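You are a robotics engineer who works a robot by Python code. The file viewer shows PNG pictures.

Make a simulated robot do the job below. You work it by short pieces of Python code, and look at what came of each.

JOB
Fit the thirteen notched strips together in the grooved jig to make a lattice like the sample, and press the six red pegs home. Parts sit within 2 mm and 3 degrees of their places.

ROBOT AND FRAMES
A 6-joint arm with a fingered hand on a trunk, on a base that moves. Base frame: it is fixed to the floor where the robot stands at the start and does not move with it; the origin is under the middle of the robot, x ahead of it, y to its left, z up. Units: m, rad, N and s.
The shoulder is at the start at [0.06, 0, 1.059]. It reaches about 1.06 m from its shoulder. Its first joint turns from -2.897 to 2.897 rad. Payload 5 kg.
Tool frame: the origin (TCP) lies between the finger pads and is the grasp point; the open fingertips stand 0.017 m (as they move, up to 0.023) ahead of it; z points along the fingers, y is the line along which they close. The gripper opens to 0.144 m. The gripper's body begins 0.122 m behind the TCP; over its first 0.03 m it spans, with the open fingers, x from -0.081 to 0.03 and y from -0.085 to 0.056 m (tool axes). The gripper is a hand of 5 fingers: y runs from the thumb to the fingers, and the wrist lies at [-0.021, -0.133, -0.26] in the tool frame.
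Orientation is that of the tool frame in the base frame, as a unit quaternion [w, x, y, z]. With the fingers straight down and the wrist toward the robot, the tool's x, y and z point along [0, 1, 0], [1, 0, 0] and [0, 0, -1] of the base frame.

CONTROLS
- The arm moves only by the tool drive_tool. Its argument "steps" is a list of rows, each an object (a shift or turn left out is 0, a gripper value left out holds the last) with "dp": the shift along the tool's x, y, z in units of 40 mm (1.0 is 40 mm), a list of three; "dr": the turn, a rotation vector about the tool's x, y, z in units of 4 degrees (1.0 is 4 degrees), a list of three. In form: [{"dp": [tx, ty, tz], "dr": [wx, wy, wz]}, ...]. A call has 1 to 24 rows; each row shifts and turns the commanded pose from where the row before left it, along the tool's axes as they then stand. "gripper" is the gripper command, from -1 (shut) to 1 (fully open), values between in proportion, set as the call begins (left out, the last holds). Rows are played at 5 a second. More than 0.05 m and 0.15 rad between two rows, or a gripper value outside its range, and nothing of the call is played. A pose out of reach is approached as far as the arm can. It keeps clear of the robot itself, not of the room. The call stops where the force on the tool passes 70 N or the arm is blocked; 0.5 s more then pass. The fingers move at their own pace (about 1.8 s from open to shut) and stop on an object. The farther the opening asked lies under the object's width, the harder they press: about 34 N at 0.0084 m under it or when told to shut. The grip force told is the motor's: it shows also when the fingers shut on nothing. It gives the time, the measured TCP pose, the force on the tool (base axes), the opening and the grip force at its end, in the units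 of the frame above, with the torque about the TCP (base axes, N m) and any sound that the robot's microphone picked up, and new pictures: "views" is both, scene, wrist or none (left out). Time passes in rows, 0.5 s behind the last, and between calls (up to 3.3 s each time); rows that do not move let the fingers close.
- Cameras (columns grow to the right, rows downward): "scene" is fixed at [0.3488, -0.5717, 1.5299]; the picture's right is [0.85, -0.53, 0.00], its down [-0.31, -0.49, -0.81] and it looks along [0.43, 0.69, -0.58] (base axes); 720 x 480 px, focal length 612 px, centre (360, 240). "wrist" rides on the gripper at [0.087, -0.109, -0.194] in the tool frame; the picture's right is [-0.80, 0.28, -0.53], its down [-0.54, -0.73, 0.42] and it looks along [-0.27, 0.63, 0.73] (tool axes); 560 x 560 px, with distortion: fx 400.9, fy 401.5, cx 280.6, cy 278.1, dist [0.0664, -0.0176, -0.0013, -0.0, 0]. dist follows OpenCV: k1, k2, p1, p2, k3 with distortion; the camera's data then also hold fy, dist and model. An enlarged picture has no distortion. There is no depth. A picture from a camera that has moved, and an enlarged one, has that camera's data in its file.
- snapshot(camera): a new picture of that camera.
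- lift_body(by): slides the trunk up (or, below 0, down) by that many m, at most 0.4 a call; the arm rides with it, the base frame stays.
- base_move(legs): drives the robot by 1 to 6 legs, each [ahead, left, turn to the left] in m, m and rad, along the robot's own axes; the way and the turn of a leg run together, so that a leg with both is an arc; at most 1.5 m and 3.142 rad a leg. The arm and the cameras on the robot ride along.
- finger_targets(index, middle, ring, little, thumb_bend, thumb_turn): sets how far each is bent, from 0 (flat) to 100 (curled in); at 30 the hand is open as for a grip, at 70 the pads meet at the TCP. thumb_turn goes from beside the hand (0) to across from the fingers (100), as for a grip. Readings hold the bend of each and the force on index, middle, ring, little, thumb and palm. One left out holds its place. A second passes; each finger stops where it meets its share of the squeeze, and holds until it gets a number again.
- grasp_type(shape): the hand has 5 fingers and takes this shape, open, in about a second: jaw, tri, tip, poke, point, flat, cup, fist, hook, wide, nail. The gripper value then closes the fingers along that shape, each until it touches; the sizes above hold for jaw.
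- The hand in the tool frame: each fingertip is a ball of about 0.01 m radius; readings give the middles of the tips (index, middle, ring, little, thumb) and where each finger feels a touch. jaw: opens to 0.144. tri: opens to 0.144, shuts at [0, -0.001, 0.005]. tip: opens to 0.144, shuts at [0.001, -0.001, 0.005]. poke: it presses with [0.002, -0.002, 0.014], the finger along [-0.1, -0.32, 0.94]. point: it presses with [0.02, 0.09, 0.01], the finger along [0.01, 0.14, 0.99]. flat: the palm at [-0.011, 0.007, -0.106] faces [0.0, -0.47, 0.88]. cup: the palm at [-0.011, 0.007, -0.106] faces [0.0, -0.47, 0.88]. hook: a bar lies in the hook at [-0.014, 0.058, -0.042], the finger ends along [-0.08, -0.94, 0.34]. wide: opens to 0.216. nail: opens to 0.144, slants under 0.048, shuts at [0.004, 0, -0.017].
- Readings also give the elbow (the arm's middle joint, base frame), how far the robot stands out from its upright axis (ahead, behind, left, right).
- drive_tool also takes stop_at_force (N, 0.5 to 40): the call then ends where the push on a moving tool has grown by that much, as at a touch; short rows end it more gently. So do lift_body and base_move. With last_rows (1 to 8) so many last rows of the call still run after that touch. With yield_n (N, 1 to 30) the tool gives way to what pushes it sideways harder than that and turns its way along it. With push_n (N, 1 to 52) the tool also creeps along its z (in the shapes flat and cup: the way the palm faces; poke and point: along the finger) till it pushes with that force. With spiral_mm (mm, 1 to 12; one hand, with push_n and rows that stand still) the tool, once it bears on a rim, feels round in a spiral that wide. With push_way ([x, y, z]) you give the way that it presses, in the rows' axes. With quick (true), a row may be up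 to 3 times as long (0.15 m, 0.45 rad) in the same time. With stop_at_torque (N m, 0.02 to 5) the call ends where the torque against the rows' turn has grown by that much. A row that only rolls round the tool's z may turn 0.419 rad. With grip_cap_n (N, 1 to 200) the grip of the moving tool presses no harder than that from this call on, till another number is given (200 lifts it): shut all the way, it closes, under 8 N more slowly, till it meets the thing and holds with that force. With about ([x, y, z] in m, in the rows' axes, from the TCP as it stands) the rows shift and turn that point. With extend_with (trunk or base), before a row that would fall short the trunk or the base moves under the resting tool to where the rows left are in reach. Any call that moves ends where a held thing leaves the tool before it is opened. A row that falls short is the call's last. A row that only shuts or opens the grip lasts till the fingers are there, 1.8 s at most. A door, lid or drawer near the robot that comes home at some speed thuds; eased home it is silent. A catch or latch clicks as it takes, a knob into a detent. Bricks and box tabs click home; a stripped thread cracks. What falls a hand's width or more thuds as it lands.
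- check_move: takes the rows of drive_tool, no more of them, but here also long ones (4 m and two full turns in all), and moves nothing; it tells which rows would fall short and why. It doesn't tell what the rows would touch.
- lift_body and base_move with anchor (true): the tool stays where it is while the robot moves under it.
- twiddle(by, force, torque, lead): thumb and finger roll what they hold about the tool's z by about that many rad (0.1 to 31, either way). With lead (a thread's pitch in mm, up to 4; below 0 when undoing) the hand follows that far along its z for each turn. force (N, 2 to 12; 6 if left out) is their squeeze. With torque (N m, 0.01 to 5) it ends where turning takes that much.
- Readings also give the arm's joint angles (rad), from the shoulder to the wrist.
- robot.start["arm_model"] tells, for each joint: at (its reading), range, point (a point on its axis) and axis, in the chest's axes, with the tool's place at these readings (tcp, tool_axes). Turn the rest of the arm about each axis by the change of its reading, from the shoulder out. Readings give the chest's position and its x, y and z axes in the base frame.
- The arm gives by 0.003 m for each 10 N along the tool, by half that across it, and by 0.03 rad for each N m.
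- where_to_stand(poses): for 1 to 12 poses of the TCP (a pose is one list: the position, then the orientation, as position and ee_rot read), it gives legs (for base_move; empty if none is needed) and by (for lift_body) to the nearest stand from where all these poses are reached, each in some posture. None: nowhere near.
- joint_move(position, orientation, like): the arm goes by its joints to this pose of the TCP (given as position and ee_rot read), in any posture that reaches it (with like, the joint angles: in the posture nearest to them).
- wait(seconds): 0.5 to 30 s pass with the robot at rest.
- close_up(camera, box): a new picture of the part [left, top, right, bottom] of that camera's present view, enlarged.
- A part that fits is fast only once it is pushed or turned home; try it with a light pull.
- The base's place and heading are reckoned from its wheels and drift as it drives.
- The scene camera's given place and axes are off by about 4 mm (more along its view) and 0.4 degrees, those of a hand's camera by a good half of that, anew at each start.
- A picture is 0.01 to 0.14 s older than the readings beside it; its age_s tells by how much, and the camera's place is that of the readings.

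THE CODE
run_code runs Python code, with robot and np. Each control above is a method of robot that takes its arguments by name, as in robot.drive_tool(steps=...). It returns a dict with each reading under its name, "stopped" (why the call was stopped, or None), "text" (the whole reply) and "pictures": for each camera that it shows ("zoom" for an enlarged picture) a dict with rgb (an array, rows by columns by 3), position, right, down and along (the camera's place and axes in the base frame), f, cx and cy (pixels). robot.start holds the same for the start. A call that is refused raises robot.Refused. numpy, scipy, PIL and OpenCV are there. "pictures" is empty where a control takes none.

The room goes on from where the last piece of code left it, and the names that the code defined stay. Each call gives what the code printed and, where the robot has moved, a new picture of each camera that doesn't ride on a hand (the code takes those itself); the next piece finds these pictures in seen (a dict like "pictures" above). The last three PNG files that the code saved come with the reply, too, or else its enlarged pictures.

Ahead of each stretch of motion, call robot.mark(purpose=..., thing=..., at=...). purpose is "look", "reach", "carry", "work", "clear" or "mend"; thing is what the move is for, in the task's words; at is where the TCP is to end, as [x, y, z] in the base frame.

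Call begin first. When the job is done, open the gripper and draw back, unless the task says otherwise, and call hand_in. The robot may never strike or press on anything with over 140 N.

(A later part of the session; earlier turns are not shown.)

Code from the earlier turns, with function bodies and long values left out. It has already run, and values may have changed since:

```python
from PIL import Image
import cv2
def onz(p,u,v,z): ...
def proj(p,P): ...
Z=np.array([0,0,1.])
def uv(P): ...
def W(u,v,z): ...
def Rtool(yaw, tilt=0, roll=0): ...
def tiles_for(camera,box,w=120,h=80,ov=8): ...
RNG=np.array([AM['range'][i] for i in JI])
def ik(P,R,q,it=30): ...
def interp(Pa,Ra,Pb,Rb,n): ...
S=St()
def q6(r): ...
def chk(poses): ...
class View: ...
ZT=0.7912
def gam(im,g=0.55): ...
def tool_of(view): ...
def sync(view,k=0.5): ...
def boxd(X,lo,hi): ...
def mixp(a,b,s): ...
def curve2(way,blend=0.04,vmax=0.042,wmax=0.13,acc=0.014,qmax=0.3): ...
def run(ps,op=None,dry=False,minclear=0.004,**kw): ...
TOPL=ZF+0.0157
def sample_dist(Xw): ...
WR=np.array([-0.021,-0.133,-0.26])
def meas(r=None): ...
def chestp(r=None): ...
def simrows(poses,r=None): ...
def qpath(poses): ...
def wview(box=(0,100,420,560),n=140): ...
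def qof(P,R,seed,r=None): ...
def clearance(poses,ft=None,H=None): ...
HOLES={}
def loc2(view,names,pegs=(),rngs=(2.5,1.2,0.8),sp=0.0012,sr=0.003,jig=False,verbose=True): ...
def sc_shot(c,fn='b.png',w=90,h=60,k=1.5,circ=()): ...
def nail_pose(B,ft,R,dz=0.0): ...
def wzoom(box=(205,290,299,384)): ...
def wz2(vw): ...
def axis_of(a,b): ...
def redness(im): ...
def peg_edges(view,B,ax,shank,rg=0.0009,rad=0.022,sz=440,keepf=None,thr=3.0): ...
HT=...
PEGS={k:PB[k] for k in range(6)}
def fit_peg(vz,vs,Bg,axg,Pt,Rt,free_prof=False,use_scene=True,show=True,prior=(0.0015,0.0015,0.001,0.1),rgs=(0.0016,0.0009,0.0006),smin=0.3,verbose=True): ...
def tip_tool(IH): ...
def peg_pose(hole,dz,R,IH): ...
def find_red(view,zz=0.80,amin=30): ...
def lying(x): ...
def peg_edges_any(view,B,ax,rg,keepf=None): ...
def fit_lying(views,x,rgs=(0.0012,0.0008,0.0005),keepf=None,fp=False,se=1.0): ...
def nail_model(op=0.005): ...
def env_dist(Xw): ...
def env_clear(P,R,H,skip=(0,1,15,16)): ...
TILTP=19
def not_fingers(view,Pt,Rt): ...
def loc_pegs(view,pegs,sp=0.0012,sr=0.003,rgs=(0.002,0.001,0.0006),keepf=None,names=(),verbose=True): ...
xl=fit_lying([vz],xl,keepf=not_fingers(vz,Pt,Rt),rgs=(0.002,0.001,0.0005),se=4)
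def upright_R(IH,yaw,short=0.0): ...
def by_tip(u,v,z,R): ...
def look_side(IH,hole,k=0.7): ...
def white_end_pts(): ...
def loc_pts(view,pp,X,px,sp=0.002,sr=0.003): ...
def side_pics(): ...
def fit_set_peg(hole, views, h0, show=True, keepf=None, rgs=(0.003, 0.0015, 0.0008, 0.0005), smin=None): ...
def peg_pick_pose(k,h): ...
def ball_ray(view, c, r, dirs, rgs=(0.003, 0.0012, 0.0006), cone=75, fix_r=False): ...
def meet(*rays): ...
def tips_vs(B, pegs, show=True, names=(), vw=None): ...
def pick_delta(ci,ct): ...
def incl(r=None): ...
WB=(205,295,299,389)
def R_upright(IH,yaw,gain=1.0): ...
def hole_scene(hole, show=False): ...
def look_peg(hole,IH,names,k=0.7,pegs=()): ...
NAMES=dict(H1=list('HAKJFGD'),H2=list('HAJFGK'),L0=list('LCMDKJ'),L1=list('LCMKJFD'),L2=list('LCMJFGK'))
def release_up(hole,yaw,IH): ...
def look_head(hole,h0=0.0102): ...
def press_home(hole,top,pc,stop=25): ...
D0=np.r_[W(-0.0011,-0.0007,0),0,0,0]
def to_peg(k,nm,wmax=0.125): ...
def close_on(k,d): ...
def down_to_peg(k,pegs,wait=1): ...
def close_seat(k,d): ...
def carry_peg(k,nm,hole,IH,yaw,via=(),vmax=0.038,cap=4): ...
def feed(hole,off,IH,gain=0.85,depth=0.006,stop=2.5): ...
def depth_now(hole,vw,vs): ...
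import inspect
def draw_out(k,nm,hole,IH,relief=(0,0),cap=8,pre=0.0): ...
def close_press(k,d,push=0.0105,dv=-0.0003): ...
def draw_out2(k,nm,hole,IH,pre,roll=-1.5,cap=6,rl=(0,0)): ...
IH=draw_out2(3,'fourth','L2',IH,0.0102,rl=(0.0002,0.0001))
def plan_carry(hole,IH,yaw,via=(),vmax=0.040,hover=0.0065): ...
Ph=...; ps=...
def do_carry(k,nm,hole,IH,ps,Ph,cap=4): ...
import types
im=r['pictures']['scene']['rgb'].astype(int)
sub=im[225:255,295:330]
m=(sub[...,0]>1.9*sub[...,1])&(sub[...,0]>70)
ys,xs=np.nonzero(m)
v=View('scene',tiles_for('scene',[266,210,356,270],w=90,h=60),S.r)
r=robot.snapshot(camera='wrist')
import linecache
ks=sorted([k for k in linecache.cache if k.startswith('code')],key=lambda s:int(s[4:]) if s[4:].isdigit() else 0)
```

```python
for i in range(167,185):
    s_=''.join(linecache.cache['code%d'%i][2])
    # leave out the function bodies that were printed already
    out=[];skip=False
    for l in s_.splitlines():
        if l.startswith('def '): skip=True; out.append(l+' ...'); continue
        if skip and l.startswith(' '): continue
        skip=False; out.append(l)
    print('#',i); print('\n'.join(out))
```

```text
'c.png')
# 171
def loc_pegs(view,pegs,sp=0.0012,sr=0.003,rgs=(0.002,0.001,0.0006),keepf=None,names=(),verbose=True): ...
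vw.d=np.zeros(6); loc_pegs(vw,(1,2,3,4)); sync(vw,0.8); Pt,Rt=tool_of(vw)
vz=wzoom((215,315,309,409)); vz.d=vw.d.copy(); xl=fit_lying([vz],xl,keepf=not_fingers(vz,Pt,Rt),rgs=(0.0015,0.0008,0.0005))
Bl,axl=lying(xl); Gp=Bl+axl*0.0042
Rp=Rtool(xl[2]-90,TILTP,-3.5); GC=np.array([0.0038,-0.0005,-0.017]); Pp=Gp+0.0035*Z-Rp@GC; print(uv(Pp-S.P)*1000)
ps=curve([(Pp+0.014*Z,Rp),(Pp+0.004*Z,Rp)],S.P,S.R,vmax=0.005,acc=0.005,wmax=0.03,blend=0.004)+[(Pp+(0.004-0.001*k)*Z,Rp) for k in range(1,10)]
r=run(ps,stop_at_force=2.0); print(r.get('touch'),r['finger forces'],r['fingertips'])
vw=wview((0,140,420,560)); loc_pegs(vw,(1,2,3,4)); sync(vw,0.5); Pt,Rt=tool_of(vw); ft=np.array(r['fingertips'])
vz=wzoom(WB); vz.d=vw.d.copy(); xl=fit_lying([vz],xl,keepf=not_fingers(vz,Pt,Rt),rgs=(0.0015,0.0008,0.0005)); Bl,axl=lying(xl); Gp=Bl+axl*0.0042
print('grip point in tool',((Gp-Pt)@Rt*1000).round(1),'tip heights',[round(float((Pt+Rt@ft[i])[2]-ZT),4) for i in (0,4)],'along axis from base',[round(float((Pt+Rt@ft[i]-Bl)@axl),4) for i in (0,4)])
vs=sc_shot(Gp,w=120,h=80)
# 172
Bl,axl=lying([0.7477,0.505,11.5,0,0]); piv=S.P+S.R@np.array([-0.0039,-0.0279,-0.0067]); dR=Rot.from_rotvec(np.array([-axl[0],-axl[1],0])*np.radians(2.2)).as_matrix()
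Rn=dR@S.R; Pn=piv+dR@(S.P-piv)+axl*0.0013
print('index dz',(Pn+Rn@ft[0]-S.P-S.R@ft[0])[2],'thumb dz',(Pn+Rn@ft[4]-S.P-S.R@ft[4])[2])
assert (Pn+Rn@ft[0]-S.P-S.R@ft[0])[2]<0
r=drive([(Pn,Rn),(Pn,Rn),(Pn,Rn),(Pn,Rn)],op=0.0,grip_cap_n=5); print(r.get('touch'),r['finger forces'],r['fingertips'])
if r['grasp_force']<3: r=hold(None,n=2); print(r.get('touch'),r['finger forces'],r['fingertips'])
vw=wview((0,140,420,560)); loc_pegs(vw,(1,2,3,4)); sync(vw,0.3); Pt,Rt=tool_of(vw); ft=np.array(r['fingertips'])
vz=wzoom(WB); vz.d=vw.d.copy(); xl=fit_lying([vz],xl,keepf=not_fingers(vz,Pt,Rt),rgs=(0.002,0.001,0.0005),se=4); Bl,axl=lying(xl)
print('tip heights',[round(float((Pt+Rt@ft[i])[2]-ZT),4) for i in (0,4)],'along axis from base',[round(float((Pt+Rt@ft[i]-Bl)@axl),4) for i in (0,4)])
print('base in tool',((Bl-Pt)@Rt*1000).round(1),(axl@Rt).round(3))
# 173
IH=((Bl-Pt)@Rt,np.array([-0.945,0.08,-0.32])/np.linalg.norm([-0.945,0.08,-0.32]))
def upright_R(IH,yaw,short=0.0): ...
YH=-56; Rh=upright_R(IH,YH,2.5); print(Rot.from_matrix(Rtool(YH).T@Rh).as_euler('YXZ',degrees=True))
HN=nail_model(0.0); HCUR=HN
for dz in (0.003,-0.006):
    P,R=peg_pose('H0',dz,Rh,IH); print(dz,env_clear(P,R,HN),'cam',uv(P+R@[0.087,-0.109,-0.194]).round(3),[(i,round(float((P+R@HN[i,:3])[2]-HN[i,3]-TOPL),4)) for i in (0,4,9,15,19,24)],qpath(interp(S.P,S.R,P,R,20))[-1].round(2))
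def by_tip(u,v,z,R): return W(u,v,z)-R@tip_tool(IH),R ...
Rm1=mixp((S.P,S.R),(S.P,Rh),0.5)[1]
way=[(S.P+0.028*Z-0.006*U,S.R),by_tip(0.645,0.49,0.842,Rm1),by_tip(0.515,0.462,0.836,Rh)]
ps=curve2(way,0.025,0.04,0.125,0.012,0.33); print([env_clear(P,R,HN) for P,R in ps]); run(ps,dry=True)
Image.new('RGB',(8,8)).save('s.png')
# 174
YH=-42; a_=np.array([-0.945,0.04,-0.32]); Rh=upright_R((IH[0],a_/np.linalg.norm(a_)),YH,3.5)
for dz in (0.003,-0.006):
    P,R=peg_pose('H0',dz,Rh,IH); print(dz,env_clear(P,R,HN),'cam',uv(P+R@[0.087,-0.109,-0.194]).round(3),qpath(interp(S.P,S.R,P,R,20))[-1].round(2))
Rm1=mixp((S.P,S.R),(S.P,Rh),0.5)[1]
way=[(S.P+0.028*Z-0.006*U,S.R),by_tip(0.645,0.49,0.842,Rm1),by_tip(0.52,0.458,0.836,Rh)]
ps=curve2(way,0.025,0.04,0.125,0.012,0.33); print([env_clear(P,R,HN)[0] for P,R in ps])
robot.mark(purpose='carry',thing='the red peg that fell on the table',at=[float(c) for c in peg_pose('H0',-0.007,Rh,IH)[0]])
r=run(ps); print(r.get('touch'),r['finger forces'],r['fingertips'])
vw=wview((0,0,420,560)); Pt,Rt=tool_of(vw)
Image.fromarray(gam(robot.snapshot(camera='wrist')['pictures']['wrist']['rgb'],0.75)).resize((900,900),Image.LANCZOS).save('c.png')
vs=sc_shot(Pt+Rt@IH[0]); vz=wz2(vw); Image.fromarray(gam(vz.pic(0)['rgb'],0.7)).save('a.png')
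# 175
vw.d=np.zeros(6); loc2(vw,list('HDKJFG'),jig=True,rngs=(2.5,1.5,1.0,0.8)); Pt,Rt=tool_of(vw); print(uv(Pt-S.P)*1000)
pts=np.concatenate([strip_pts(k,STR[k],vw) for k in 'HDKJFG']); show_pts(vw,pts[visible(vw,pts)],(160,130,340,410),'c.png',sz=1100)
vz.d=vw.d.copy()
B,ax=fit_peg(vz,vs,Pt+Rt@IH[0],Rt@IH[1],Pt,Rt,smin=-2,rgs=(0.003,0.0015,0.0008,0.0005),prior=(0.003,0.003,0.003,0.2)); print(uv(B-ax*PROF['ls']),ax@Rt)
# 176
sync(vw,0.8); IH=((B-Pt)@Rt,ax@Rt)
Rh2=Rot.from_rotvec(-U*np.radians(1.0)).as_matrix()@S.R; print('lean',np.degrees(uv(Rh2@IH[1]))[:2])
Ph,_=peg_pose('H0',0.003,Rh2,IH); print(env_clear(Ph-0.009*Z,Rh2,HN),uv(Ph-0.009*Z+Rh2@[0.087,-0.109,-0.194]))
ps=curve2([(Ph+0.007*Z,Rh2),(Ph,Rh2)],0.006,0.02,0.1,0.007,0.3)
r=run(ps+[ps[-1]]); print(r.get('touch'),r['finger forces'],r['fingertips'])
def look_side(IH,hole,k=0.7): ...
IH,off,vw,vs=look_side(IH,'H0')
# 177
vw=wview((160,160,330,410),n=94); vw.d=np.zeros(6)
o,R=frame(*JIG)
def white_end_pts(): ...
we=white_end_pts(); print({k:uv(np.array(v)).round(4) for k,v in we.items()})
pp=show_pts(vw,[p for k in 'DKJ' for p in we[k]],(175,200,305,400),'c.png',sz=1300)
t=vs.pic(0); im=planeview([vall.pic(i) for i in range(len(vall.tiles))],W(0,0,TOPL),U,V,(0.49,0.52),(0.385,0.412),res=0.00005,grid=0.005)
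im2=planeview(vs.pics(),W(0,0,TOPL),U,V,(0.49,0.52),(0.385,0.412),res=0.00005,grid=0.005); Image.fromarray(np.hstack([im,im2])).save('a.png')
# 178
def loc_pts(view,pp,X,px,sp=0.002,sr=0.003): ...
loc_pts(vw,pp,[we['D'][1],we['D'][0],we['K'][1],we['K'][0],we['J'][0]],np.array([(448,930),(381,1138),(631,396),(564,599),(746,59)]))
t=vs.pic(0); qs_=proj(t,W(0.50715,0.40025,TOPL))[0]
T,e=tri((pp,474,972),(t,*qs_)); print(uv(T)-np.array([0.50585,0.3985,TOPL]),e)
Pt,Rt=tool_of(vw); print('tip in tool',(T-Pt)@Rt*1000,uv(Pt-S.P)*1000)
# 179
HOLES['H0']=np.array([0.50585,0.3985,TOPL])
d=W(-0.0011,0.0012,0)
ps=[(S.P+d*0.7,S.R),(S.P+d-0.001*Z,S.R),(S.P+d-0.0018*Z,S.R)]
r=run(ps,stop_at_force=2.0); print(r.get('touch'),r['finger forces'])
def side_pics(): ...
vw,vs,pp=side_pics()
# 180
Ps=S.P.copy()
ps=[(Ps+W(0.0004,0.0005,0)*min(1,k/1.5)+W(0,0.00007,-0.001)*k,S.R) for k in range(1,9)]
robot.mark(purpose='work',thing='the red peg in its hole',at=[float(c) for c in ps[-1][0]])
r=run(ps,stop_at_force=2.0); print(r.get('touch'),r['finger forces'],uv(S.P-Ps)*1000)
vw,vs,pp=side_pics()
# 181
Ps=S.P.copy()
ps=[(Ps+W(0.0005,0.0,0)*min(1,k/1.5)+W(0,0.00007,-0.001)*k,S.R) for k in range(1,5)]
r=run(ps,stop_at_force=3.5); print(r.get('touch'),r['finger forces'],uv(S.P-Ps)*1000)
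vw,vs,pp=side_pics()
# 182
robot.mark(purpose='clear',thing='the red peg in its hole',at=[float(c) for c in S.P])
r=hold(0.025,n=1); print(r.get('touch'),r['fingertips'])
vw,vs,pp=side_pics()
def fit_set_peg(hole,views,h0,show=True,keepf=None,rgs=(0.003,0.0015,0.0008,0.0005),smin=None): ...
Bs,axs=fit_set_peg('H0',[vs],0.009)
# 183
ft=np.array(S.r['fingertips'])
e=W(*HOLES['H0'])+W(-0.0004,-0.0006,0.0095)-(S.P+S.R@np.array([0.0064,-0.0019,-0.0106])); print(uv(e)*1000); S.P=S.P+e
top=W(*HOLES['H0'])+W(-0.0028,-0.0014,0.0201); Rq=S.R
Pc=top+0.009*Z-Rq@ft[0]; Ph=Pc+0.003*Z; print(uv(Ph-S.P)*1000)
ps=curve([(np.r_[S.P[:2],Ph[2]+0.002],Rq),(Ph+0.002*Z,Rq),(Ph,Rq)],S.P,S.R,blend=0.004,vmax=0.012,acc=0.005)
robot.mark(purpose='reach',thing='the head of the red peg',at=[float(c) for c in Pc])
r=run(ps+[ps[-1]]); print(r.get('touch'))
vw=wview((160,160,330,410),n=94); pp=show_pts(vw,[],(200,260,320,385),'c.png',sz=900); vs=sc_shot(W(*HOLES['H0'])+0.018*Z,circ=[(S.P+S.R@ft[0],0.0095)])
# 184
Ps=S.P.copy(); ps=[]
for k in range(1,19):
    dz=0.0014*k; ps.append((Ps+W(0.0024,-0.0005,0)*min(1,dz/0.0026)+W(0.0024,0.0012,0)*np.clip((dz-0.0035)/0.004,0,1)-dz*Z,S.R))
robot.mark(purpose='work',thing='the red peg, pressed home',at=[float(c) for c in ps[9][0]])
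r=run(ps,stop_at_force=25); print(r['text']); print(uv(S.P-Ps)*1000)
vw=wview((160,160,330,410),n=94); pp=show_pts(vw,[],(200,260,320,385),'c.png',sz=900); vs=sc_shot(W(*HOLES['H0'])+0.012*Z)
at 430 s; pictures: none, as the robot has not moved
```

```python
for i in list(range(165,171))+[186,187,188,189,190]:
    s_=''.join(linecache.cache['code%d'%i][2])
    out=[];skip=False
    for l in s_.splitlines():
        if l.startswith('def '): skip=True; out.append(l+' ...'); continue
        if skip and l.startswith(' '): continue
        skip=False; out.append(l)
    print('#',i); print('\n'.join(out))
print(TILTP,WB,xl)
```

```text
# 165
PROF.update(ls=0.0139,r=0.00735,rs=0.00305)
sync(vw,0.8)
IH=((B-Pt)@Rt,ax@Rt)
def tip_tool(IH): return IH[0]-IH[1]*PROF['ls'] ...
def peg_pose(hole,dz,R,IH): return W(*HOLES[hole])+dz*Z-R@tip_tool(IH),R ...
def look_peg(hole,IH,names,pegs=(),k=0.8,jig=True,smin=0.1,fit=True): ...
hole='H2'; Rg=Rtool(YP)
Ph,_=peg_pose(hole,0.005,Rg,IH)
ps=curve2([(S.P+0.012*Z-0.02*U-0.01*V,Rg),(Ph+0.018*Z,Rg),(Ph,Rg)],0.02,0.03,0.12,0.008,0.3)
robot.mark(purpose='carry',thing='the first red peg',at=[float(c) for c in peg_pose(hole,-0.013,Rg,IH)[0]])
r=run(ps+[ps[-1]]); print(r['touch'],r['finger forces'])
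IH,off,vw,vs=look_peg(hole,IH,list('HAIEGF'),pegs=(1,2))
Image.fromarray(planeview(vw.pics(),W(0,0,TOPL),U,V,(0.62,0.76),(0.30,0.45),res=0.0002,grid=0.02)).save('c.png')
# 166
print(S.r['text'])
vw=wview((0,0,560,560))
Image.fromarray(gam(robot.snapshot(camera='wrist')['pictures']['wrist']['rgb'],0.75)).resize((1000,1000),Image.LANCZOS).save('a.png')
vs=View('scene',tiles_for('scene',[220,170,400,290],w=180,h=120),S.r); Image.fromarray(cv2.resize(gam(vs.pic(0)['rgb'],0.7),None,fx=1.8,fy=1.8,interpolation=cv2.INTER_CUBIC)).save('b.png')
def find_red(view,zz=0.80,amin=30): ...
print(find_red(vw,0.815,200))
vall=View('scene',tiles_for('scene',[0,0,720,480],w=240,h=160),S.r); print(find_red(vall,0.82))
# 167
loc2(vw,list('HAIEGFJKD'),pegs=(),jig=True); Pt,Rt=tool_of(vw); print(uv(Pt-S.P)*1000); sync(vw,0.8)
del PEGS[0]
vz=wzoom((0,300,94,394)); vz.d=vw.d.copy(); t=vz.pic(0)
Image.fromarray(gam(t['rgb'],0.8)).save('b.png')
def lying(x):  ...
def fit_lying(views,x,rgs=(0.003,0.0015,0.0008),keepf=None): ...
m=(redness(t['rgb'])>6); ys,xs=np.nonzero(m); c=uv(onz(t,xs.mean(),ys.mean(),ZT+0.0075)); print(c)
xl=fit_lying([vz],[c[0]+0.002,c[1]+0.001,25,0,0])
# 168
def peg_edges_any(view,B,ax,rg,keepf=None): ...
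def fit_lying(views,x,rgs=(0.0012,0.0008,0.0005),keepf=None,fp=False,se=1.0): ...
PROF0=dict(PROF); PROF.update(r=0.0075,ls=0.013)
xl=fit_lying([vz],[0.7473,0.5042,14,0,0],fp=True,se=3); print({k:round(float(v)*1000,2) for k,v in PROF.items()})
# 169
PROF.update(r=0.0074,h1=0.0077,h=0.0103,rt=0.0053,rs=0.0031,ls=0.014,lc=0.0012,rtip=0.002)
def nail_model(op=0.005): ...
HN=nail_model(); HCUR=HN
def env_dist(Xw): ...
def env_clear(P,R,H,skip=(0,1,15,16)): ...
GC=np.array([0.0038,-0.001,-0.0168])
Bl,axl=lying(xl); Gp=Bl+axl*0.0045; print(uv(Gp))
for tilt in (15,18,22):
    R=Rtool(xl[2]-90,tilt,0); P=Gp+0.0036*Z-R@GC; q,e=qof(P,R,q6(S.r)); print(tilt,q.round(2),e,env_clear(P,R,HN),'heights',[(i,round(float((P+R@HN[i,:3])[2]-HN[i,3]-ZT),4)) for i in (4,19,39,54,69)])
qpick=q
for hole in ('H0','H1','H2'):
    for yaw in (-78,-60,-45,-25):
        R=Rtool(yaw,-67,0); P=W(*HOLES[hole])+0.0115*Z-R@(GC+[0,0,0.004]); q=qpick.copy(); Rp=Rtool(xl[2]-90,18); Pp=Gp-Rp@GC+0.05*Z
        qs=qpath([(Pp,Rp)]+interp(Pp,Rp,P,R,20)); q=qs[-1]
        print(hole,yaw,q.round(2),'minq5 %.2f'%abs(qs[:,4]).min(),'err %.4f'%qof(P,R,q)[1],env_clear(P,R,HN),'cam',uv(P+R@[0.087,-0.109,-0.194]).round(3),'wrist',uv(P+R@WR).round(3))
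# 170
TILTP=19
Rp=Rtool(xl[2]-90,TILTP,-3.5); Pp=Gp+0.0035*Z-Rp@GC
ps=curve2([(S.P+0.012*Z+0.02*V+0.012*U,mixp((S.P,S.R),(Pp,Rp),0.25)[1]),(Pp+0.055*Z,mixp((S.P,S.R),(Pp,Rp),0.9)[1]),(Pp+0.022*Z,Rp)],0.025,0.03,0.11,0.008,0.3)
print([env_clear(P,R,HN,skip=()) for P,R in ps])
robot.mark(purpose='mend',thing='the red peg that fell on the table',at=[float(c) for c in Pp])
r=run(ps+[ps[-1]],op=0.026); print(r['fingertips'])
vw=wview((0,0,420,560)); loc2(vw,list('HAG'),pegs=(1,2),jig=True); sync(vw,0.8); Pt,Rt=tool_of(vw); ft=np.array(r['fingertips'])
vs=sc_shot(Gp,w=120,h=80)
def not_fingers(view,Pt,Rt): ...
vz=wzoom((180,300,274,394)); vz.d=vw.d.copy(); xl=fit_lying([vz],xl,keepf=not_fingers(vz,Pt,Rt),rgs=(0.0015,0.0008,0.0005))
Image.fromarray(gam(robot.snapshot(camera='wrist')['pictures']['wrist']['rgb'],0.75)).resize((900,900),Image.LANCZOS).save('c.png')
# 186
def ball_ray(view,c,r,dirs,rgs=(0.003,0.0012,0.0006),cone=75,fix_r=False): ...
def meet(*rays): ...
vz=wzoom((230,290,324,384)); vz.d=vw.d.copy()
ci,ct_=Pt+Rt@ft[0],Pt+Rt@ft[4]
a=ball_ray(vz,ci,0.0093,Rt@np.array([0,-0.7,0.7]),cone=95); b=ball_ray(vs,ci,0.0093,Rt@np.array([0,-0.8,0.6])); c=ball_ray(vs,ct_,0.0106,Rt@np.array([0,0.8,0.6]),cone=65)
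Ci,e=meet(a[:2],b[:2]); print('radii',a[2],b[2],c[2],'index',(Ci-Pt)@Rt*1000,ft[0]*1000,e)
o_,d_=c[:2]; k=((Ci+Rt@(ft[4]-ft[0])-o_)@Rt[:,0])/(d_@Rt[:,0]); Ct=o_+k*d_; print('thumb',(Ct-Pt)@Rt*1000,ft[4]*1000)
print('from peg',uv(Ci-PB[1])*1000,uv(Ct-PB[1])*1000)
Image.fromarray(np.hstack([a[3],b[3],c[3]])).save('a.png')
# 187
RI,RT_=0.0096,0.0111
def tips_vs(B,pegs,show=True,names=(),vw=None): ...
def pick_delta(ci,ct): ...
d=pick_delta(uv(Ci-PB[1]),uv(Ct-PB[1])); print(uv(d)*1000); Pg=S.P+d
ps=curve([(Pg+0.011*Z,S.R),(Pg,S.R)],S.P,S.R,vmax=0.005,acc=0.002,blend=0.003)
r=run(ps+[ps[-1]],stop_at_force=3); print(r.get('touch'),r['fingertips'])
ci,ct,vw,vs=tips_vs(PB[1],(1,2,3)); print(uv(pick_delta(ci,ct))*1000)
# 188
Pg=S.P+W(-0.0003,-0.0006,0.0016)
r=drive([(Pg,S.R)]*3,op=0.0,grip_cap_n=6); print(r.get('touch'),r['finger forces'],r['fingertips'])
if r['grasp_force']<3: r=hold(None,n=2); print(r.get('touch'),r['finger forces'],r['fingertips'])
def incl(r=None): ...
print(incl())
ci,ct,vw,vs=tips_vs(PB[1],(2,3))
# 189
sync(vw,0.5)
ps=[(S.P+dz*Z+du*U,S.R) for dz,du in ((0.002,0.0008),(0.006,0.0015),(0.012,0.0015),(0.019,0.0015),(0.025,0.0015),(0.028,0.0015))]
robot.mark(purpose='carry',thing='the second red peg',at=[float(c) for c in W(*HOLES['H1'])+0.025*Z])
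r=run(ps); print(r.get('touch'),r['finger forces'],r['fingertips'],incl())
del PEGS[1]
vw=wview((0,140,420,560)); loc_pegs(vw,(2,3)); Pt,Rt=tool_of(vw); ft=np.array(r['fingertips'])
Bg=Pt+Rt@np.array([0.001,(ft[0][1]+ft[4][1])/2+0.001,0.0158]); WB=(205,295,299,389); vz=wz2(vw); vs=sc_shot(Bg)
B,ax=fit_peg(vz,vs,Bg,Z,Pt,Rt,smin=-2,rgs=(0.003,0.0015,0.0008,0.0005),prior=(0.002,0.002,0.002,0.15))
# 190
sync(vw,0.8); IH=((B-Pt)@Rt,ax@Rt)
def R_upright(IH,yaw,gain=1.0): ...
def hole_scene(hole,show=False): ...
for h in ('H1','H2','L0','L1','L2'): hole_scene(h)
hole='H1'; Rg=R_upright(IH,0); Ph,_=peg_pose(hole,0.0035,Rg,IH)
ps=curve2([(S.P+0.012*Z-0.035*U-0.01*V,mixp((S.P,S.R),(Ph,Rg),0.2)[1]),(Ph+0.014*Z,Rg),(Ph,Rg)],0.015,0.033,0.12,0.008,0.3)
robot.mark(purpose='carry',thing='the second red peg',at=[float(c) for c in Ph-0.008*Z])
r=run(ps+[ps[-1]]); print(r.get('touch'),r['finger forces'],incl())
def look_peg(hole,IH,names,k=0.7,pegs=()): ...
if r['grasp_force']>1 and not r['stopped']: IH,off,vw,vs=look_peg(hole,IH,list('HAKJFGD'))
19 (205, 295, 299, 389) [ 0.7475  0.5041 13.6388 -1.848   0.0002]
at 430 s; pictures: none, as the robot has not moved
```

```python
S.P,S.R=meas(S.r)
vw=wview((0,140,420,560)); vw.d=D0.copy(); loc_pegs(vw,[4,5],rgs=(0.003,0.0015,0.0008,0.0006),names=list('HGA'))
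t=v.pic(0); m=(redness(t['rgb'])>6); m[330:]=False; ys,xs=np.nonzero(m); c=uv(onz(t,xs.mean(),ys.mean(),ZT+0.0075)); print(c)
hd=uv(onz(t,585/1.5,350/1.5,ZT+0.0074)); tp=uv(onz(t,485/1.5,394/1.5,ZT+0.0074)); a=np.degrees(np.arctan2(*(tp-hd)[[1,0]])); print(hd,tp,a)
vz=wzoom((140,400,234,494)); vz.d=vw.d.copy()
b=tp+(hd-tp)/np.linalg.norm(hd-tp)*0.0135
xl=fit_lying([vz,v],[b[0],b[1],a,0,0],rgs=(0.003,0.0015,0.0008,0.0005)); sync(vw,0.8)
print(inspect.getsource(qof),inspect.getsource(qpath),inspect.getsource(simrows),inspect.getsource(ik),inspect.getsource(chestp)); print([ (j['range']) for j in robot.start['arm_model']['joints']] if 'joints' in robot.start['arm_model'] else robot.start['arm_model'])
```

```text
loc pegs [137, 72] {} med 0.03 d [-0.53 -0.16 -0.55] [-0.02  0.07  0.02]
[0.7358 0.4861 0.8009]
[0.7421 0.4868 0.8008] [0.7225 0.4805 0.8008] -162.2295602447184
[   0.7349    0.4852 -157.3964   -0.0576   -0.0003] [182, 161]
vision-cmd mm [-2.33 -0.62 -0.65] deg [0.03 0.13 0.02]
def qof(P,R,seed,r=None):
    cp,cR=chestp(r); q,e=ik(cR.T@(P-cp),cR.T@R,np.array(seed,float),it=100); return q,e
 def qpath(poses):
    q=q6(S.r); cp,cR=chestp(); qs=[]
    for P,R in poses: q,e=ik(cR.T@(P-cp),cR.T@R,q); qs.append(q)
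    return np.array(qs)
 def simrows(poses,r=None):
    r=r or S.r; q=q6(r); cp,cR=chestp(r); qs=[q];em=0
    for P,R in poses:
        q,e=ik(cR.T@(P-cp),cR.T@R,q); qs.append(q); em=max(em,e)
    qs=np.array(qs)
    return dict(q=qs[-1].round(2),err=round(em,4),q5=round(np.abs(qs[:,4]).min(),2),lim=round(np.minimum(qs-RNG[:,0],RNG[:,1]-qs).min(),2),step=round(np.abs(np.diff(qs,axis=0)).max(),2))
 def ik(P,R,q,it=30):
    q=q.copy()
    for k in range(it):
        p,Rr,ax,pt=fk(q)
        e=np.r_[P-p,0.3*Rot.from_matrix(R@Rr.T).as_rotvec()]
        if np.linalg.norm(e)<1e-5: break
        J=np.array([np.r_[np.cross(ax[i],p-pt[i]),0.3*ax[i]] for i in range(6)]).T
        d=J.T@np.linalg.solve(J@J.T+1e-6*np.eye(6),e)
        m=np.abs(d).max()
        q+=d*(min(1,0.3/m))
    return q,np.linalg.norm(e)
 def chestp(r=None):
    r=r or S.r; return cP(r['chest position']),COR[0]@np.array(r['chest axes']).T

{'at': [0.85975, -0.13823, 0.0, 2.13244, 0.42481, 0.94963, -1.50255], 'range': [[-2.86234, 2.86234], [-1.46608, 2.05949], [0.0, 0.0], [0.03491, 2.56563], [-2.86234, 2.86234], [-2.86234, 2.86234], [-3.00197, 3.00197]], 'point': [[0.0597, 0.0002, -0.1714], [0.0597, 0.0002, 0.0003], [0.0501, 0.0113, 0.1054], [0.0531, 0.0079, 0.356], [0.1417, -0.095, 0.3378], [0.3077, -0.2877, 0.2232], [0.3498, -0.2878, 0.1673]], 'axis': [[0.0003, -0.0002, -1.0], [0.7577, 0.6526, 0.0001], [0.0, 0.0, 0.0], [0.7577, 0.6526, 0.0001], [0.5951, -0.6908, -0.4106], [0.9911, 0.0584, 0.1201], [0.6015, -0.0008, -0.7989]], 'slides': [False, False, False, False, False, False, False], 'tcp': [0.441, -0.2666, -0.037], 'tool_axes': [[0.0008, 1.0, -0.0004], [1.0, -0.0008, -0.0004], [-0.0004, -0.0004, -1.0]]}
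at 430 s; pictures: a.png
```

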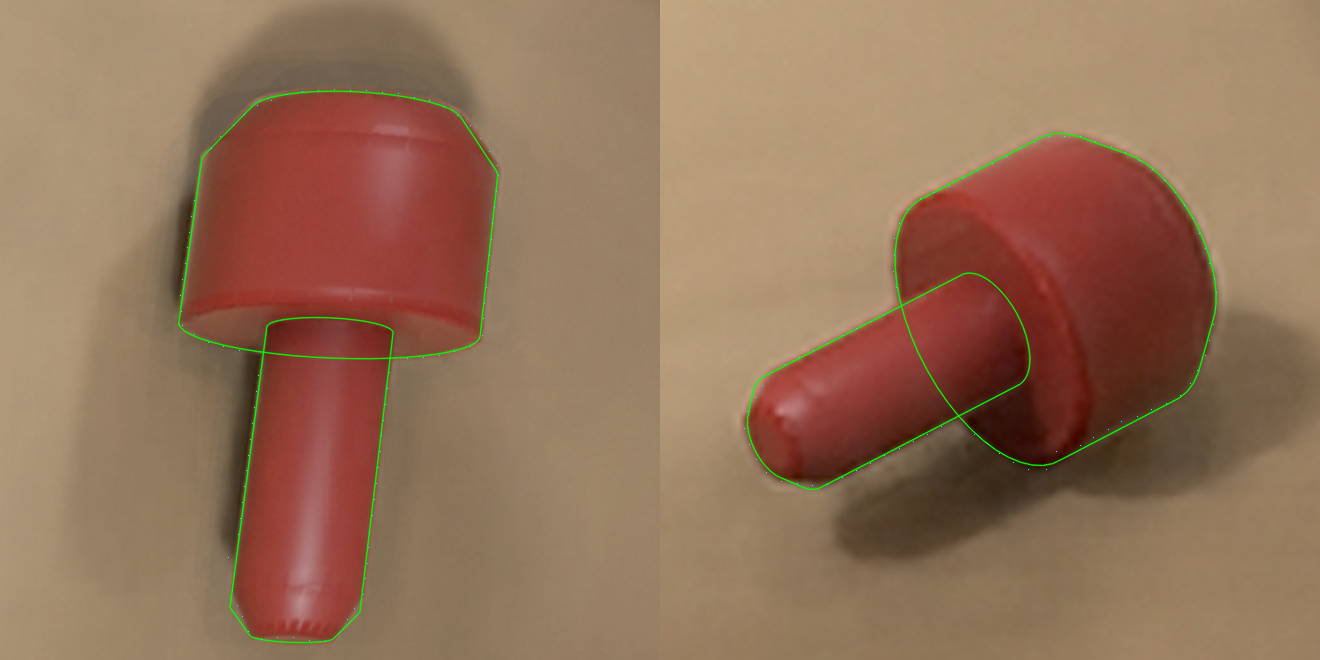

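```python
Pt,Rt=tool_of(vw)
vh=sc_shot(Pt+0.055*Z,'b.png',w=120,h=120,k=1.0); th=vh.pic(0); print(th['rgb'].shape)
ft=np.array(S.r['fingertips']); print(ft)
def tip_model(op=0.0):
    A=np.array; L=[]
    def chain(pts):
        for a,b in zip(pts[:-1],pts[1:]):
            for s in np.linspace(0,1,5): L.append(A(a)+(A(b)-A(a))*s)
    chain([(0.001,0.009+op,0.006,.0098),(0.002,0.019+op,-0.013,.0125),(0.005,0.040+op*.7,-0.044,.014),(0.010,0.045,-0.112,.015)])
    chain([(0.0,-0.011-op,0.004,.011),(0.0,-0.027-op,-0.022,.0145),(0.002,-0.042-op*.7,-0.060,.017),(0.004,-0.045,-0.095,.021),(0.005,-0.04,-0.13,.02)])
    chain([(-0.015,0.046,-0.111,.014),(-0.015,0.032,-0.042,.015),(-0.015,-0.002,-0.056,.013),(-0.012,-0.004,-0.081,.011)])
    chain([(-0.039,0.036,-0.107,.014),(-0.040,0.024,-0.046,.015),(-0.038,-0.008,-0.062,.013),(-0.035,-0.007,-0.09,.011)])
    chain([(-0.065,0.025,-0.108,.015),(-0.065,0.014,-0.056,.015),(-0.058,-0.013,-0.066,.013),(-0.051,-0.009,-0.098,.011)])
    for x in (-0.06,-0.025,0.006): chain([(x,0.025,-0.122,0.022),(x*0.7-0.005,-0.05,-0.165,0.028)])
    chain([(-0.021,-0.075,-0.183,0.045),(-0.021,-0.133,-0.26,0.06)])
    chain([(0.02,-0.10,-0.21,0.01),(0.093,-0.122,-0.21,0.01)]); L.append(A((0.089,-0.113,-0.199,0.018))); L.append(A((0.094,-0.125,-0.213,0.018)))
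    return np.array(L)
H=tip_model(0); im=np.ascontiguousarray(cv2.resize(gam(th['rgb'],0.6),None,fx=2,fy=2,interpolation=cv2.INTER_CUBIC))
for i in (0,4,9,14,15,19,24,29,39,44,54,59,69,74):
    c=Pt+Rt@H[i,:3]; q=proj(th,c)[0]*2; rr=2*th['f']*H[i,3]/((c-th['position'])@th['along']); cv2.circle(im,(int(q[0]),int(q[1])),int(rr),(0,255,0),1,cv2.LINE_AA); cv2.putText(im,str(i),(int(q[0]),int(q[1])),0,0.5,(255,255,0),1)
Image.fromarray(im).save('b.png')
```

```text
(480, 720, 3)
[[ 0.0021  0.0094  0.0071]
 [-0.0124 -0.0059 -0.0673]
 [-0.0352 -0.0104 -0.0783]
 [-0.0511 -0.0115 -0.087 ]
 [-0.0003 -0.0107  0.0036]]
at 430 s; pictures: b.png
```

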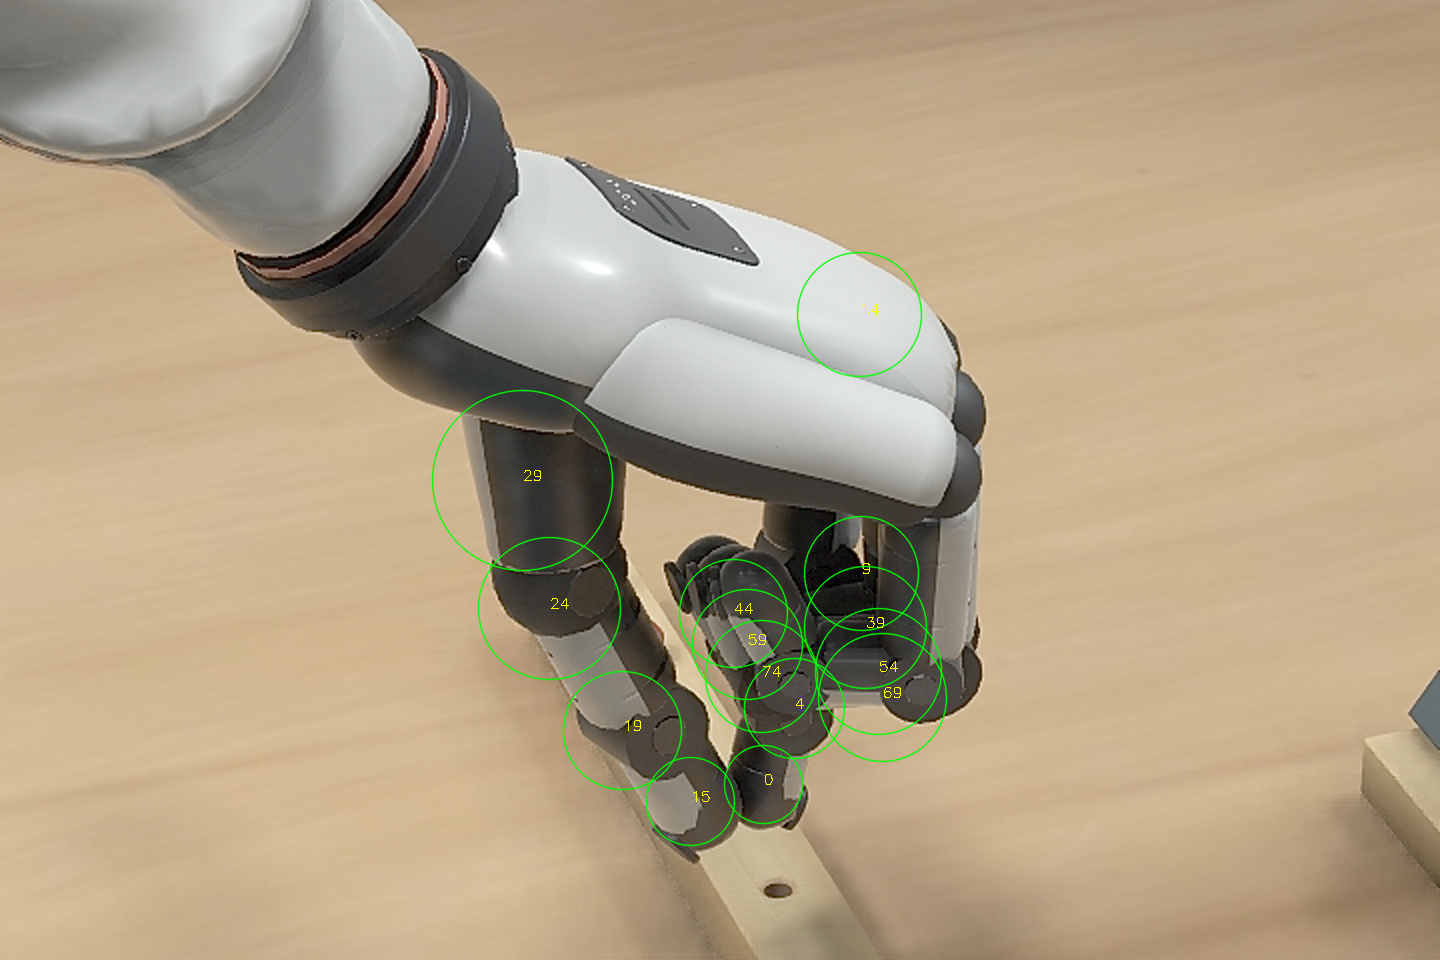

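```python
def env_dist(Xw):
    X=uv(Xw); B_=[boxd(X,[0.4475,-0.012,0.7],[2,1.3,ZT]),boxd(X,[0.468,0.056,0.7],[0.718,0.433,0.8104]),boxd(X,[0.483,0.068,0.7],[0.703,0.42,TOPL]),boxd(X,[0.78,0.444,0.7],[0.809,0.684,HT]),sample_dist(Xw)]
    for c in [uv(PEGS[k]) for k in PEGS]+[HOLES[h] for h in SET]: B_.append(boxd(X,[c[0]-.0075,c[1]-.0075,0.7],[c[0]+.0075,c[1]+.0075,c[2]+0.0105]))
    return np.min(B_,0)
SET=['H0','H1','H2']; print(PEGS.keys())
Bl,axl=lying(xl); Gp=Bl+axl*0.004; YL=xl[2]+90; GT=np.array([0.0005,0.0,0.0052]); Ho=tip_model(0.012); Hc_=tip_model(0.005)
for A in (35,40,45,50):
    R=Rtool(YL,-A,0); P=Gp+0.0025*Z-R@GT; qs=qpath(interp(S.P,S.R,P,R,25)); q=qs[-1]
    print(A,q.round(2),'minq5 %.2f'%abs(qs[:,4]).min(),'err %.4f'%qof(P,R,q)[1],env_clear(P,R,Ho,skip=(0,1,2,15,16,17)),[(i,round(float(env_dist(np.array([P+R@Ho[i,:3]]))[0]-Ho[i,3]),4)) for i in (4,7,9,12,14,19,24,29,-1)],'wrist',uv(P+R@WR).round(3))
    if A==45: Pp,Rp,qp=P,R,q
for hole in ('L2','L1','L0'):
    for yaw in (-60,-40,-20,0,20):
        R=Rtool(yaw,45,0); P=W(*HOLES[hole])+0.013*Z-R@GT
        qs=qpath(interp(S.P,S.R,Pp,Rp,25)+interp(Pp,Rp,P,R,30))[25:]; q=qs[-1]
        print(hole,yaw,q.round(2),'minq5 %.2f'%abs(qs[:,4]).min(),'lim %.2f'%np.minimum(qs-RNG[:,0],RNG[:,1]-qs).min(),'err %.4f'%qof(P,R,q)[1],env_clear(P,R,Hc_,skip=(0,1,15,16)),'wrist',uv(P+R@WR).round(3))
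```

```text
dict_keys([4, 5])
35 [-0.25  1.08  0.66 -1.71  2.57  0.3 ] minq5 0.57 err 0.0000 (0.0014, 7) [(4, 0.0062), (7, 0.0014), (9, 0.0112), (12, 0.0371), (14, 0.0647), (19, 0.0177), (24, 0.0302), (29, 0.0466), (-1, 0.1085)] wrist [0.812 0.661 1.033]
40 [-0.25  1.26  0.35 -2.44  3.28 -0.52] minq5 0.57 err 0.0124 (-0.0012, 7) [(4, 0.0051), (7, -0.0012), (9, 0.0083), (12, 0.0323), (14, 0.0599), (19, 0.0163), (24, 0.0251), (29, 0.041), (-1, 0.0987)] wrist [0.83  0.669 1.02 ]
45 [-0.25  1.41  0.1  -2.33  3.09 -0.49] minq5 0.58 err 0.0725 (-0.0038, 7) [(4, 0.0041), (7, -0.0038), (9, 0.0051), (12, 0.0274), (14, 0.0552), (19, 0.0147), (24, 0.0198), (29, 0.0349), (-1, 0.0798)] wrist [0.847 0.676 1.006]
50 [-0.26  1.38  0.18 -1.92  2.83 -0.09] minq5 0.58 err 0.1259 (-0.0064, 7) [(4, 0.0032), (7, -0.0064), (9, 0.0017), (12, 0.0227), (14, 0.0509), (19, 0.013), (24, 0.0144), (29, 0.0282), (-1, 0.0602)] wrist [0.862 0.682 0.99 ]
L2 -60 [ 0.87  0.07  2.32 -0.95  5.87 -4.35] minq5 3.34 lim -3.39 err 0.0000 (0.0087, 2) wrist [0.439 0.103 1.006]
L2 -40 [ 1.01  2.35 -1.71 -0.04  2.11 -0.17] minq5 2.11 lim -1.80 err 0.0000 (0.0087, 2) wrist [0.448 0.019 1.006]
L2 -20 [ 1.06  2.21 -1.44 -1.39  4.02 -2.05] minq5 3.06 lim -1.66 err 0.0000 (0.0087, 2) wrist [ 0.486 -0.056  1.006]
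L2 0 [ 1.04  2.05 -1.12  0.09  2.5  -0.99] minq5 2.50 lim -1.52 err 0.0000 (0.0087, 2) wrist [ 0.548 -0.114  1.006]
L2 20 [ 0.99  1.86 -0.74 -0.24  2.92 -1.66] minq5 2.88 lim -1.39 err 0.0000 (0.0087, 2) wrist [ 0.625 -0.147  1.006]
L1 -60 [ 1.05  2.53 -2.09 -1.87  4.04 -1.54] minq5 3.07 lim -2.13 err 0.0000 (0.0087, 2) wrist [0.35  0.103 1.006]
L1 -40 [ 1.18  2.43 -1.88 -0.03  2.32 -0.3 ] minq5 2.32 lim -1.98 err 0.0000 (0.0087, 2) wrist [0.36  0.02  1.006]
L1 -20 [ 1.2   2.3  -1.62  0.07  2.5  -0.68] minq5 2.50 lim -1.84 err 0.0000 (0.0087, 2) wrist [ 0.398 -0.055  1.006]
L1 0 [ 1.16  2.16 -1.34 -0.67  3.43 -1.79] minq5 2.88 lim -1.70 err 0.0000 (0.0087, 2) wrist [ 0.459 -0.113  1.006]
L1 20 [ 1.1   2.   -1.03 -0.38  3.14 -1.8 ] minq5 3.04 lim -1.56 err 0.0671 (0.0087, 2) wrist [ 0.537 -0.146  1.006]
L0 -60 [ 1.31  2.59 -2.23 -1.5   3.82 -1.43] minq5 2.87 lim -2.29 err 0.0000 (0.0087, 2) wrist [0.262 0.104 1.006]
L0 -40 [ 1.39  2.49 -2.01 -0.03  2.56 -0.5 ] minq5 2.56 lim -2.14 err 0.0000 (0.0087, 2) wrist [0.272 0.02  1.006]
L0 -20 [ 1.38  2.37 -1.76 -0.07  2.83 -0.95] minq5 2.83 lim -2.00 err 0.0000 (0.0087, 2) wrist [ 0.31  -0.055  1.006]
L0 0 [ 1.31  2.24 -1.5  -0.25  3.16 -1.45] minq5 3.05 lim -1.86 err 0.0529 (0.0087, 2) wrist [ 0.371 -0.113  1.006]
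L0 20 [ 1.23  2.1  -1.23 -0.15  3.15 -1.61] minq5 3.02 lim -1.72 err 0.1229 (0.0087, 2) wrist [ 0.449 -0.146  1.006]
at 430 s; pictures: none, as the robot has not moved
```

```python
YL=xl[2]+270; print(YL,RNG)
for L in (15,20,24,28):
    R=Rtool(YL,L,0); P=Gp+0.0025*Z-R@GT; qs=qpath(interp(S.P,S.R,P,R,25)); q=qs[-1]
    print(L,q.round(2),'minq5 %.2f'%abs(qs[:,4]).min(),'lim %.2f'%np.minimum(qs-RNG[:,0],RNG[:,1]-qs).min(),'err %.4f'%qof(P,R,q)[1],env_clear(P,R,Ho,skip=(0,1,2,15,16,17)),[(i,round(float(env_dist(np.array([P+R@Ho[i,:3]]))[0]-Ho[i,3]),4)) for i in (4,19,39,54,59,69,74,-1)],'wrist',uv(P+R@WR).round(3),'sample',clearance([(P,R)]))
    if L==20: Pp,Rp,qp=P,R,q
for hole in ('L0','L1','L2'):
    for yaw in (-60,-40,-20,0,20,40):
        R=Rtool(yaw,-68,0); P=W(*HOLES[hole])+0.0135*Z-R@GT
        qs=qpath(interp(S.P,S.R,Pp,Rp,25)+interp(Pp,Rp,P,R,30))[25:]; q=qs[-1]
        print(hole,yaw,q.round(2),'minq5 %.2f'%abs(qs[:,4]).min(),'lim %.2f'%np.minimum(qs-RNG[:,0],RNG[:,1]-qs).min(),'err %.4f'%qof(P,R,q)[1],env_clear(P,R,Hc_,skip=(0,1,15,16)),'wrist',uv(P+R@WR).round(3),'cam',uv(P+R@[0.087,-0.109,-0.194]).round(3))
```

```text
112.60363776489072 [[-2.8623  2.8623]
 [-1.4661  2.0595]
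 [ 0.0349  2.5656]
 [-2.8623  2.8623]
 [-2.8623  2.8623]
 [-3.002   3.002 ]]
15 [ 0.12  1.    0.74 -0.27  2.28 -2.6 ] minq5 0.52 lim 0.40 err 0.0000 (0.0092, 19) [(4, 0.0151), (19, 0.0092), (39, 0.0258), (54, 0.0116), (59, 0.0294), (69, 0.0147), (74, 0.0283), (-1, 0.2011)] wrist [0.872 0.398 1.054] sample (np.float64(0.1389), 0, array([-0.021, -0.07 , -0.18 ,  0.05 ]))
20 [ 0.11  1.14  0.51 -0.47  2.56 -2.69] minq5 0.52 lim 0.30 err 0.0000 (0.0068, 54) [(4, 0.0147), (19, 0.0071), (39, 0.0217), (54, 0.0068), (59, 0.0245), (69, 0.0076), (74, 0.0223), (-1, 0.2085)] wrist [0.892 0.407 1.045] sample (np.float64(0.1206), 0, array([-0.021, -0.133, -0.26 ,  0.065]))
24 [ 0.1   1.27  0.31 -0.52  2.68 -2.67] minq5 0.53 lim 0.18 err 0.0243 (0.002, 69) [(4, 0.0143), (19, 0.0054), (39, 0.0184), (54, 0.0028), (59, 0.0202), (69, 0.002), (74, 0.0177), (-1, 0.2144)] wrist [0.907 0.413 1.036] sample (np.float64(0.1022), 0, array([-0.021, -0.133, -0.26 ,  0.065]))
28 [ 0.1   1.22  0.4  -1.71  3.76 -3.83] minq5 0.53 lim -0.90 err 0.0743 (-0.0034, 69) [(4, 0.0139), (19, 0.0036), (39, 0.015), (54, -0.0013), (59, 0.0158), (69, -0.0034), (74, 0.0134), (-1, 0.2153)] wrist [0.922 0.419 1.027] sample (np.float64(0.0836), 0, array([-0.021, -0.133, -0.26 ,  0.065]))
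L0 -60 [ 0.22  0.46  1.94 -1.73  1.91  0.5 ] minq5 1.19 lim 0.51 err 0.0000 (-0.0101, 105) wrist [0.644 0.324 0.954] cam [0.638 0.293 0.829]
L0 -40 [ 0.15  0.27  2.23 -1.82  1.64  0.66] minq5 0.95 lim 0.32 err 0.0000 (-0.0101, 105) wrist [0.555 0.358 0.954] cam [0.56  0.327 0.829]
L0 -20 [ 0.13  0.06  2.51 -2.01  1.39  0.82] minq5 0.70 lim 0.06 err 0.0000 (-0.0061, 105) wrist [0.461 0.359 0.954] cam [0.476 0.331 0.829]
L0 0 [ 0.23 -0.17  2.77 -2.36  1.11  1.  ] minq5 0.41 lim -0.20 err 0.0000 (0.0047, 2) wrist [0.371 0.328 0.954] cam [0.395 0.307 0.829]
L0 20 [ 0.62 -0.39  2.93  3.12  0.79 -4.79] minq5 0.03 lim -1.79 err 0.0000 (0.0047, 2) wrist [0.298 0.268 0.954] cam [0.328 0.257 0.829]
L0 40 [ 1.16 -0.32  2.89  1.84  1.05 -4.25] minq5 0.56 lim -1.24 err 0.0000 (0.0047, 2) wrist [0.249 0.187 0.954] cam [0.281 0.186 0.829]
L1 -60 [ 0.22  0.65  1.61 -1.77  1.99  0.34] minq5 1.23 lim 0.50 err 0.0000 (0.0034, 105) wrist [0.732 0.324 0.954] cam [0.726 0.293 0.829]
L1 -40 [ 0.16  0.46  1.94 -1.82  1.66  0.55] minq5 0.98 lim 0.49 err 0.0000 (-0.0101, 105) wrist [0.643 0.357 0.954] cam [0.648 0.326 0.829]
L1 -20 [ 0.14  0.26  2.25 -1.99  1.38  0.75] minq5 0.71 lim 0.30 err 0.0000 (-0.0101, 105) wrist [0.549 0.359 0.954] cam [0.564 0.331 0.829]
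L1 0 [ 0.23  0.06  2.52 -2.33  1.11  0.98] minq5 0.40 lim 0.05 err 0.0000 (-0.0093, 105) wrist [0.459 0.327 0.954] cam [0.483 0.307 0.829]
L1 20 [ 0.48 -0.1   2.7   0.6  -0.87 -1.3 ] minq5 0.05 lim -0.13 err 0.0000 (0.0047, 2) wrist [0.386 0.268 0.954] cam [0.416 0.256 0.829]
L1 40 [ 0.86 -0.12  2.72  2.25  0.93 -4.39] minq5 0.46 lim -1.38 err 0.0000 (0.0047, 2) wrist [0.338 0.186 0.954] cam [0.369 0.186 0.829]
L2 -60 [ 0.22  0.88  1.2  -1.85  2.11  0.12] minq5 1.29 lim 0.49 err 0.0000 (0.0047, 2) wrist [0.82  0.323 0.954] cam [0.814 0.292 0.829]
L2 -40 [ 0.16  0.65  1.61 -1.82  1.7   0.4 ] minq5 1.02 lim 0.49 err 0.0000 (0.0047, 2) wrist [0.732 0.357 0.954] cam [0.737 0.325 0.829]
L2 -20 [ 0.15  0.44  1.96 -1.95  1.36  0.64] minq5 0.73 lim 0.47 err 0.0000 (-0.0101, 105) wrist [0.637 0.358 0.954] cam [0.652 0.33  0.829]
L2 0 [ 0.22  0.25  2.25 -2.27  1.07  0.92] minq5 0.42 lim 0.30 err 0.0000 (-0.0101, 105) wrist [0.548 0.327 0.954] cam [0.572 0.306 0.829]
L2 20 [ 0.41  0.11  2.45 -2.88  0.85  1.32] minq5 0.07 lim -0.02 err 0.0000 (-0.0101, 105) wrist [0.474 0.267 0.954] cam [0.504 0.256 0.829]
L2 40 [ 0.69  0.07  2.5   2.48  0.86 -4.46] minq5 0.39 lim -1.45 err 0.0000 (0.0047, 2) wrist [0.426 0.186 0.954] cam [0.458 0.185 0.829]
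at 430 s; pictures: none, as the robot has not moved
```

```python
LP=20; Rp=Rtool(YL,LP,-1.2); Gp=Bl+axl*0.0045; Pp=Gp+0.0027*Z-Rp@GT
mid=lambda s:mixp((S.P,S.R),(Pp,Rp),s)[1]
way=[(W(0.752,0.483,0.868),mid(0.6)),(Pp+0.045*Z,mid(0.93)),(Pp+0.020*Z,Rp)]
ps=curve2(way,0.03,0.042,0.135,0.014,0.3); print([env_clear(P,R,Ho,skip=())[0] for P,R in ps]); print(qpath(ps).round(2)); run(ps+[ps[-1]],dry=True)
print(chk(ps+[(Pp-0.008*Z,Rp)]))
print('table side of pinch',(Rp@np.array([0,0.031,0.0017]))[2])
```

```text
[0.0388, 0.0385, 0.0381, 0.0376, 0.0372, 0.0368, 0.0366, 0.0371, 0.0381, 0.0398, 0.041, 0.0413, 0.0421, 0.0415, 0.0386, 0.0308, 0.022, 0.0188]
[[-0.01  0.21  1.8  -0.29  0.52  0.1 ]
 [ 0.01  0.22  1.79 -0.17  0.53 -0.07]
 [ 0.03  0.23  1.78  0.    0.56 -0.32]
 [ 0.07  0.25  1.74  0.17  0.64 -0.61]
 [ 0.1   0.28  1.7   0.27  0.75 -0.86]
 [ 0.13  0.32  1.64  0.32  0.87 -1.07]
 [ 0.15  0.37  1.57  0.33  1.01 -1.24]
 [ 0.17  0.42  1.5   0.32  1.15 -1.4 ]
 [ 0.18  0.48  1.42  0.28  1.29 -1.53]
 [ 0.19  0.54  1.33  0.24  1.44 -1.67]
 [ 0.19  0.61  1.23  0.18  1.59 -1.79]
 [ 0.18  0.69  1.12  0.1   1.74 -1.92]
 [ 0.17  0.77  1.01  0.02  1.9  -2.06]
 [ 0.16  0.85  0.88 -0.08  2.07 -2.2 ]
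 [ 0.14  0.95  0.74 -0.21  2.27 -2.37]
 [ 0.13  1.05  0.59 -0.36  2.48 -2.56]
 [ 0.12  1.13  0.47 -0.49  2.63 -2.71]
 [ 0.11  1.17  0.43 -0.55  2.7  -2.77]]
19 rows {'q': array([ 0.11,  1.17,  0.43, -0.55,  2.7 , -2.77]), 'err': 0.0, 'q5': 0.52, 'lim': 0.17, 'step': 0.29} sample 0.1306 every row is in reach
every row is in reach
table side of pinch -0.000987064541932018
at 430 s; pictures: scene
```

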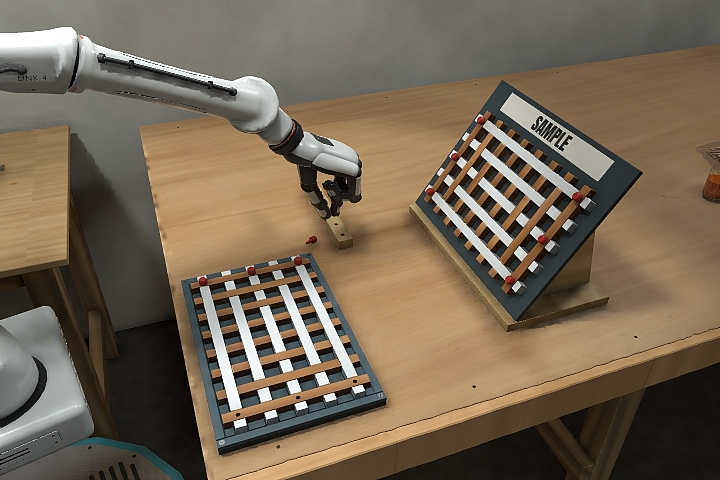

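```python
robot.mark(purpose='mend',thing='the fourth red peg, which fell on the table',at=[float(c) for c in Pp])
r=run(ps+[ps[-1]],op=0.023); print(r['fingertips'],q6(r))
vw=wview((0,0,560,560)); Image.fromarray(gam(robot.snapshot(camera='wrist')['pictures']['wrist']['rgb'],0.75)).resize((900,900),Image.LANCZOS).save('c.png')
vs=sc_shot(Gp+0.02*Z,w=120,h=80)
```

```text
19 rows {'q': array([ 0.11,  1.17,  0.43, -0.55,  2.7 , -2.77]), 'err': 0.0, 'q5': 0.52, 'lim': 0.17, 'step': 0.29} sample 0.1306 every row is in reach
t 433.9 uvz [0.7405 0.4896 0.8288] err mm [-0.7  1.9  0.9] rot err deg [ 0.27 -0.13 -0.22] F [0.4 0.4 1.3] T [-0.01 -0.    0.03] open 0.0244 grip 0.1 stop None []
[[0.0013, 0.0221, 0.0051], [-0.0125, -0.0052, -0.067], [-0.0348, -0.01, -0.0785], [-0.0522, -0.0127, -0.0886], [-0.0003, -0.0218, 0.0045]] [ 0.115  1.145  0.459 -0.511  2.655 -2.74 ]
at 434 s; pictures: scene, c.png, b.png
```

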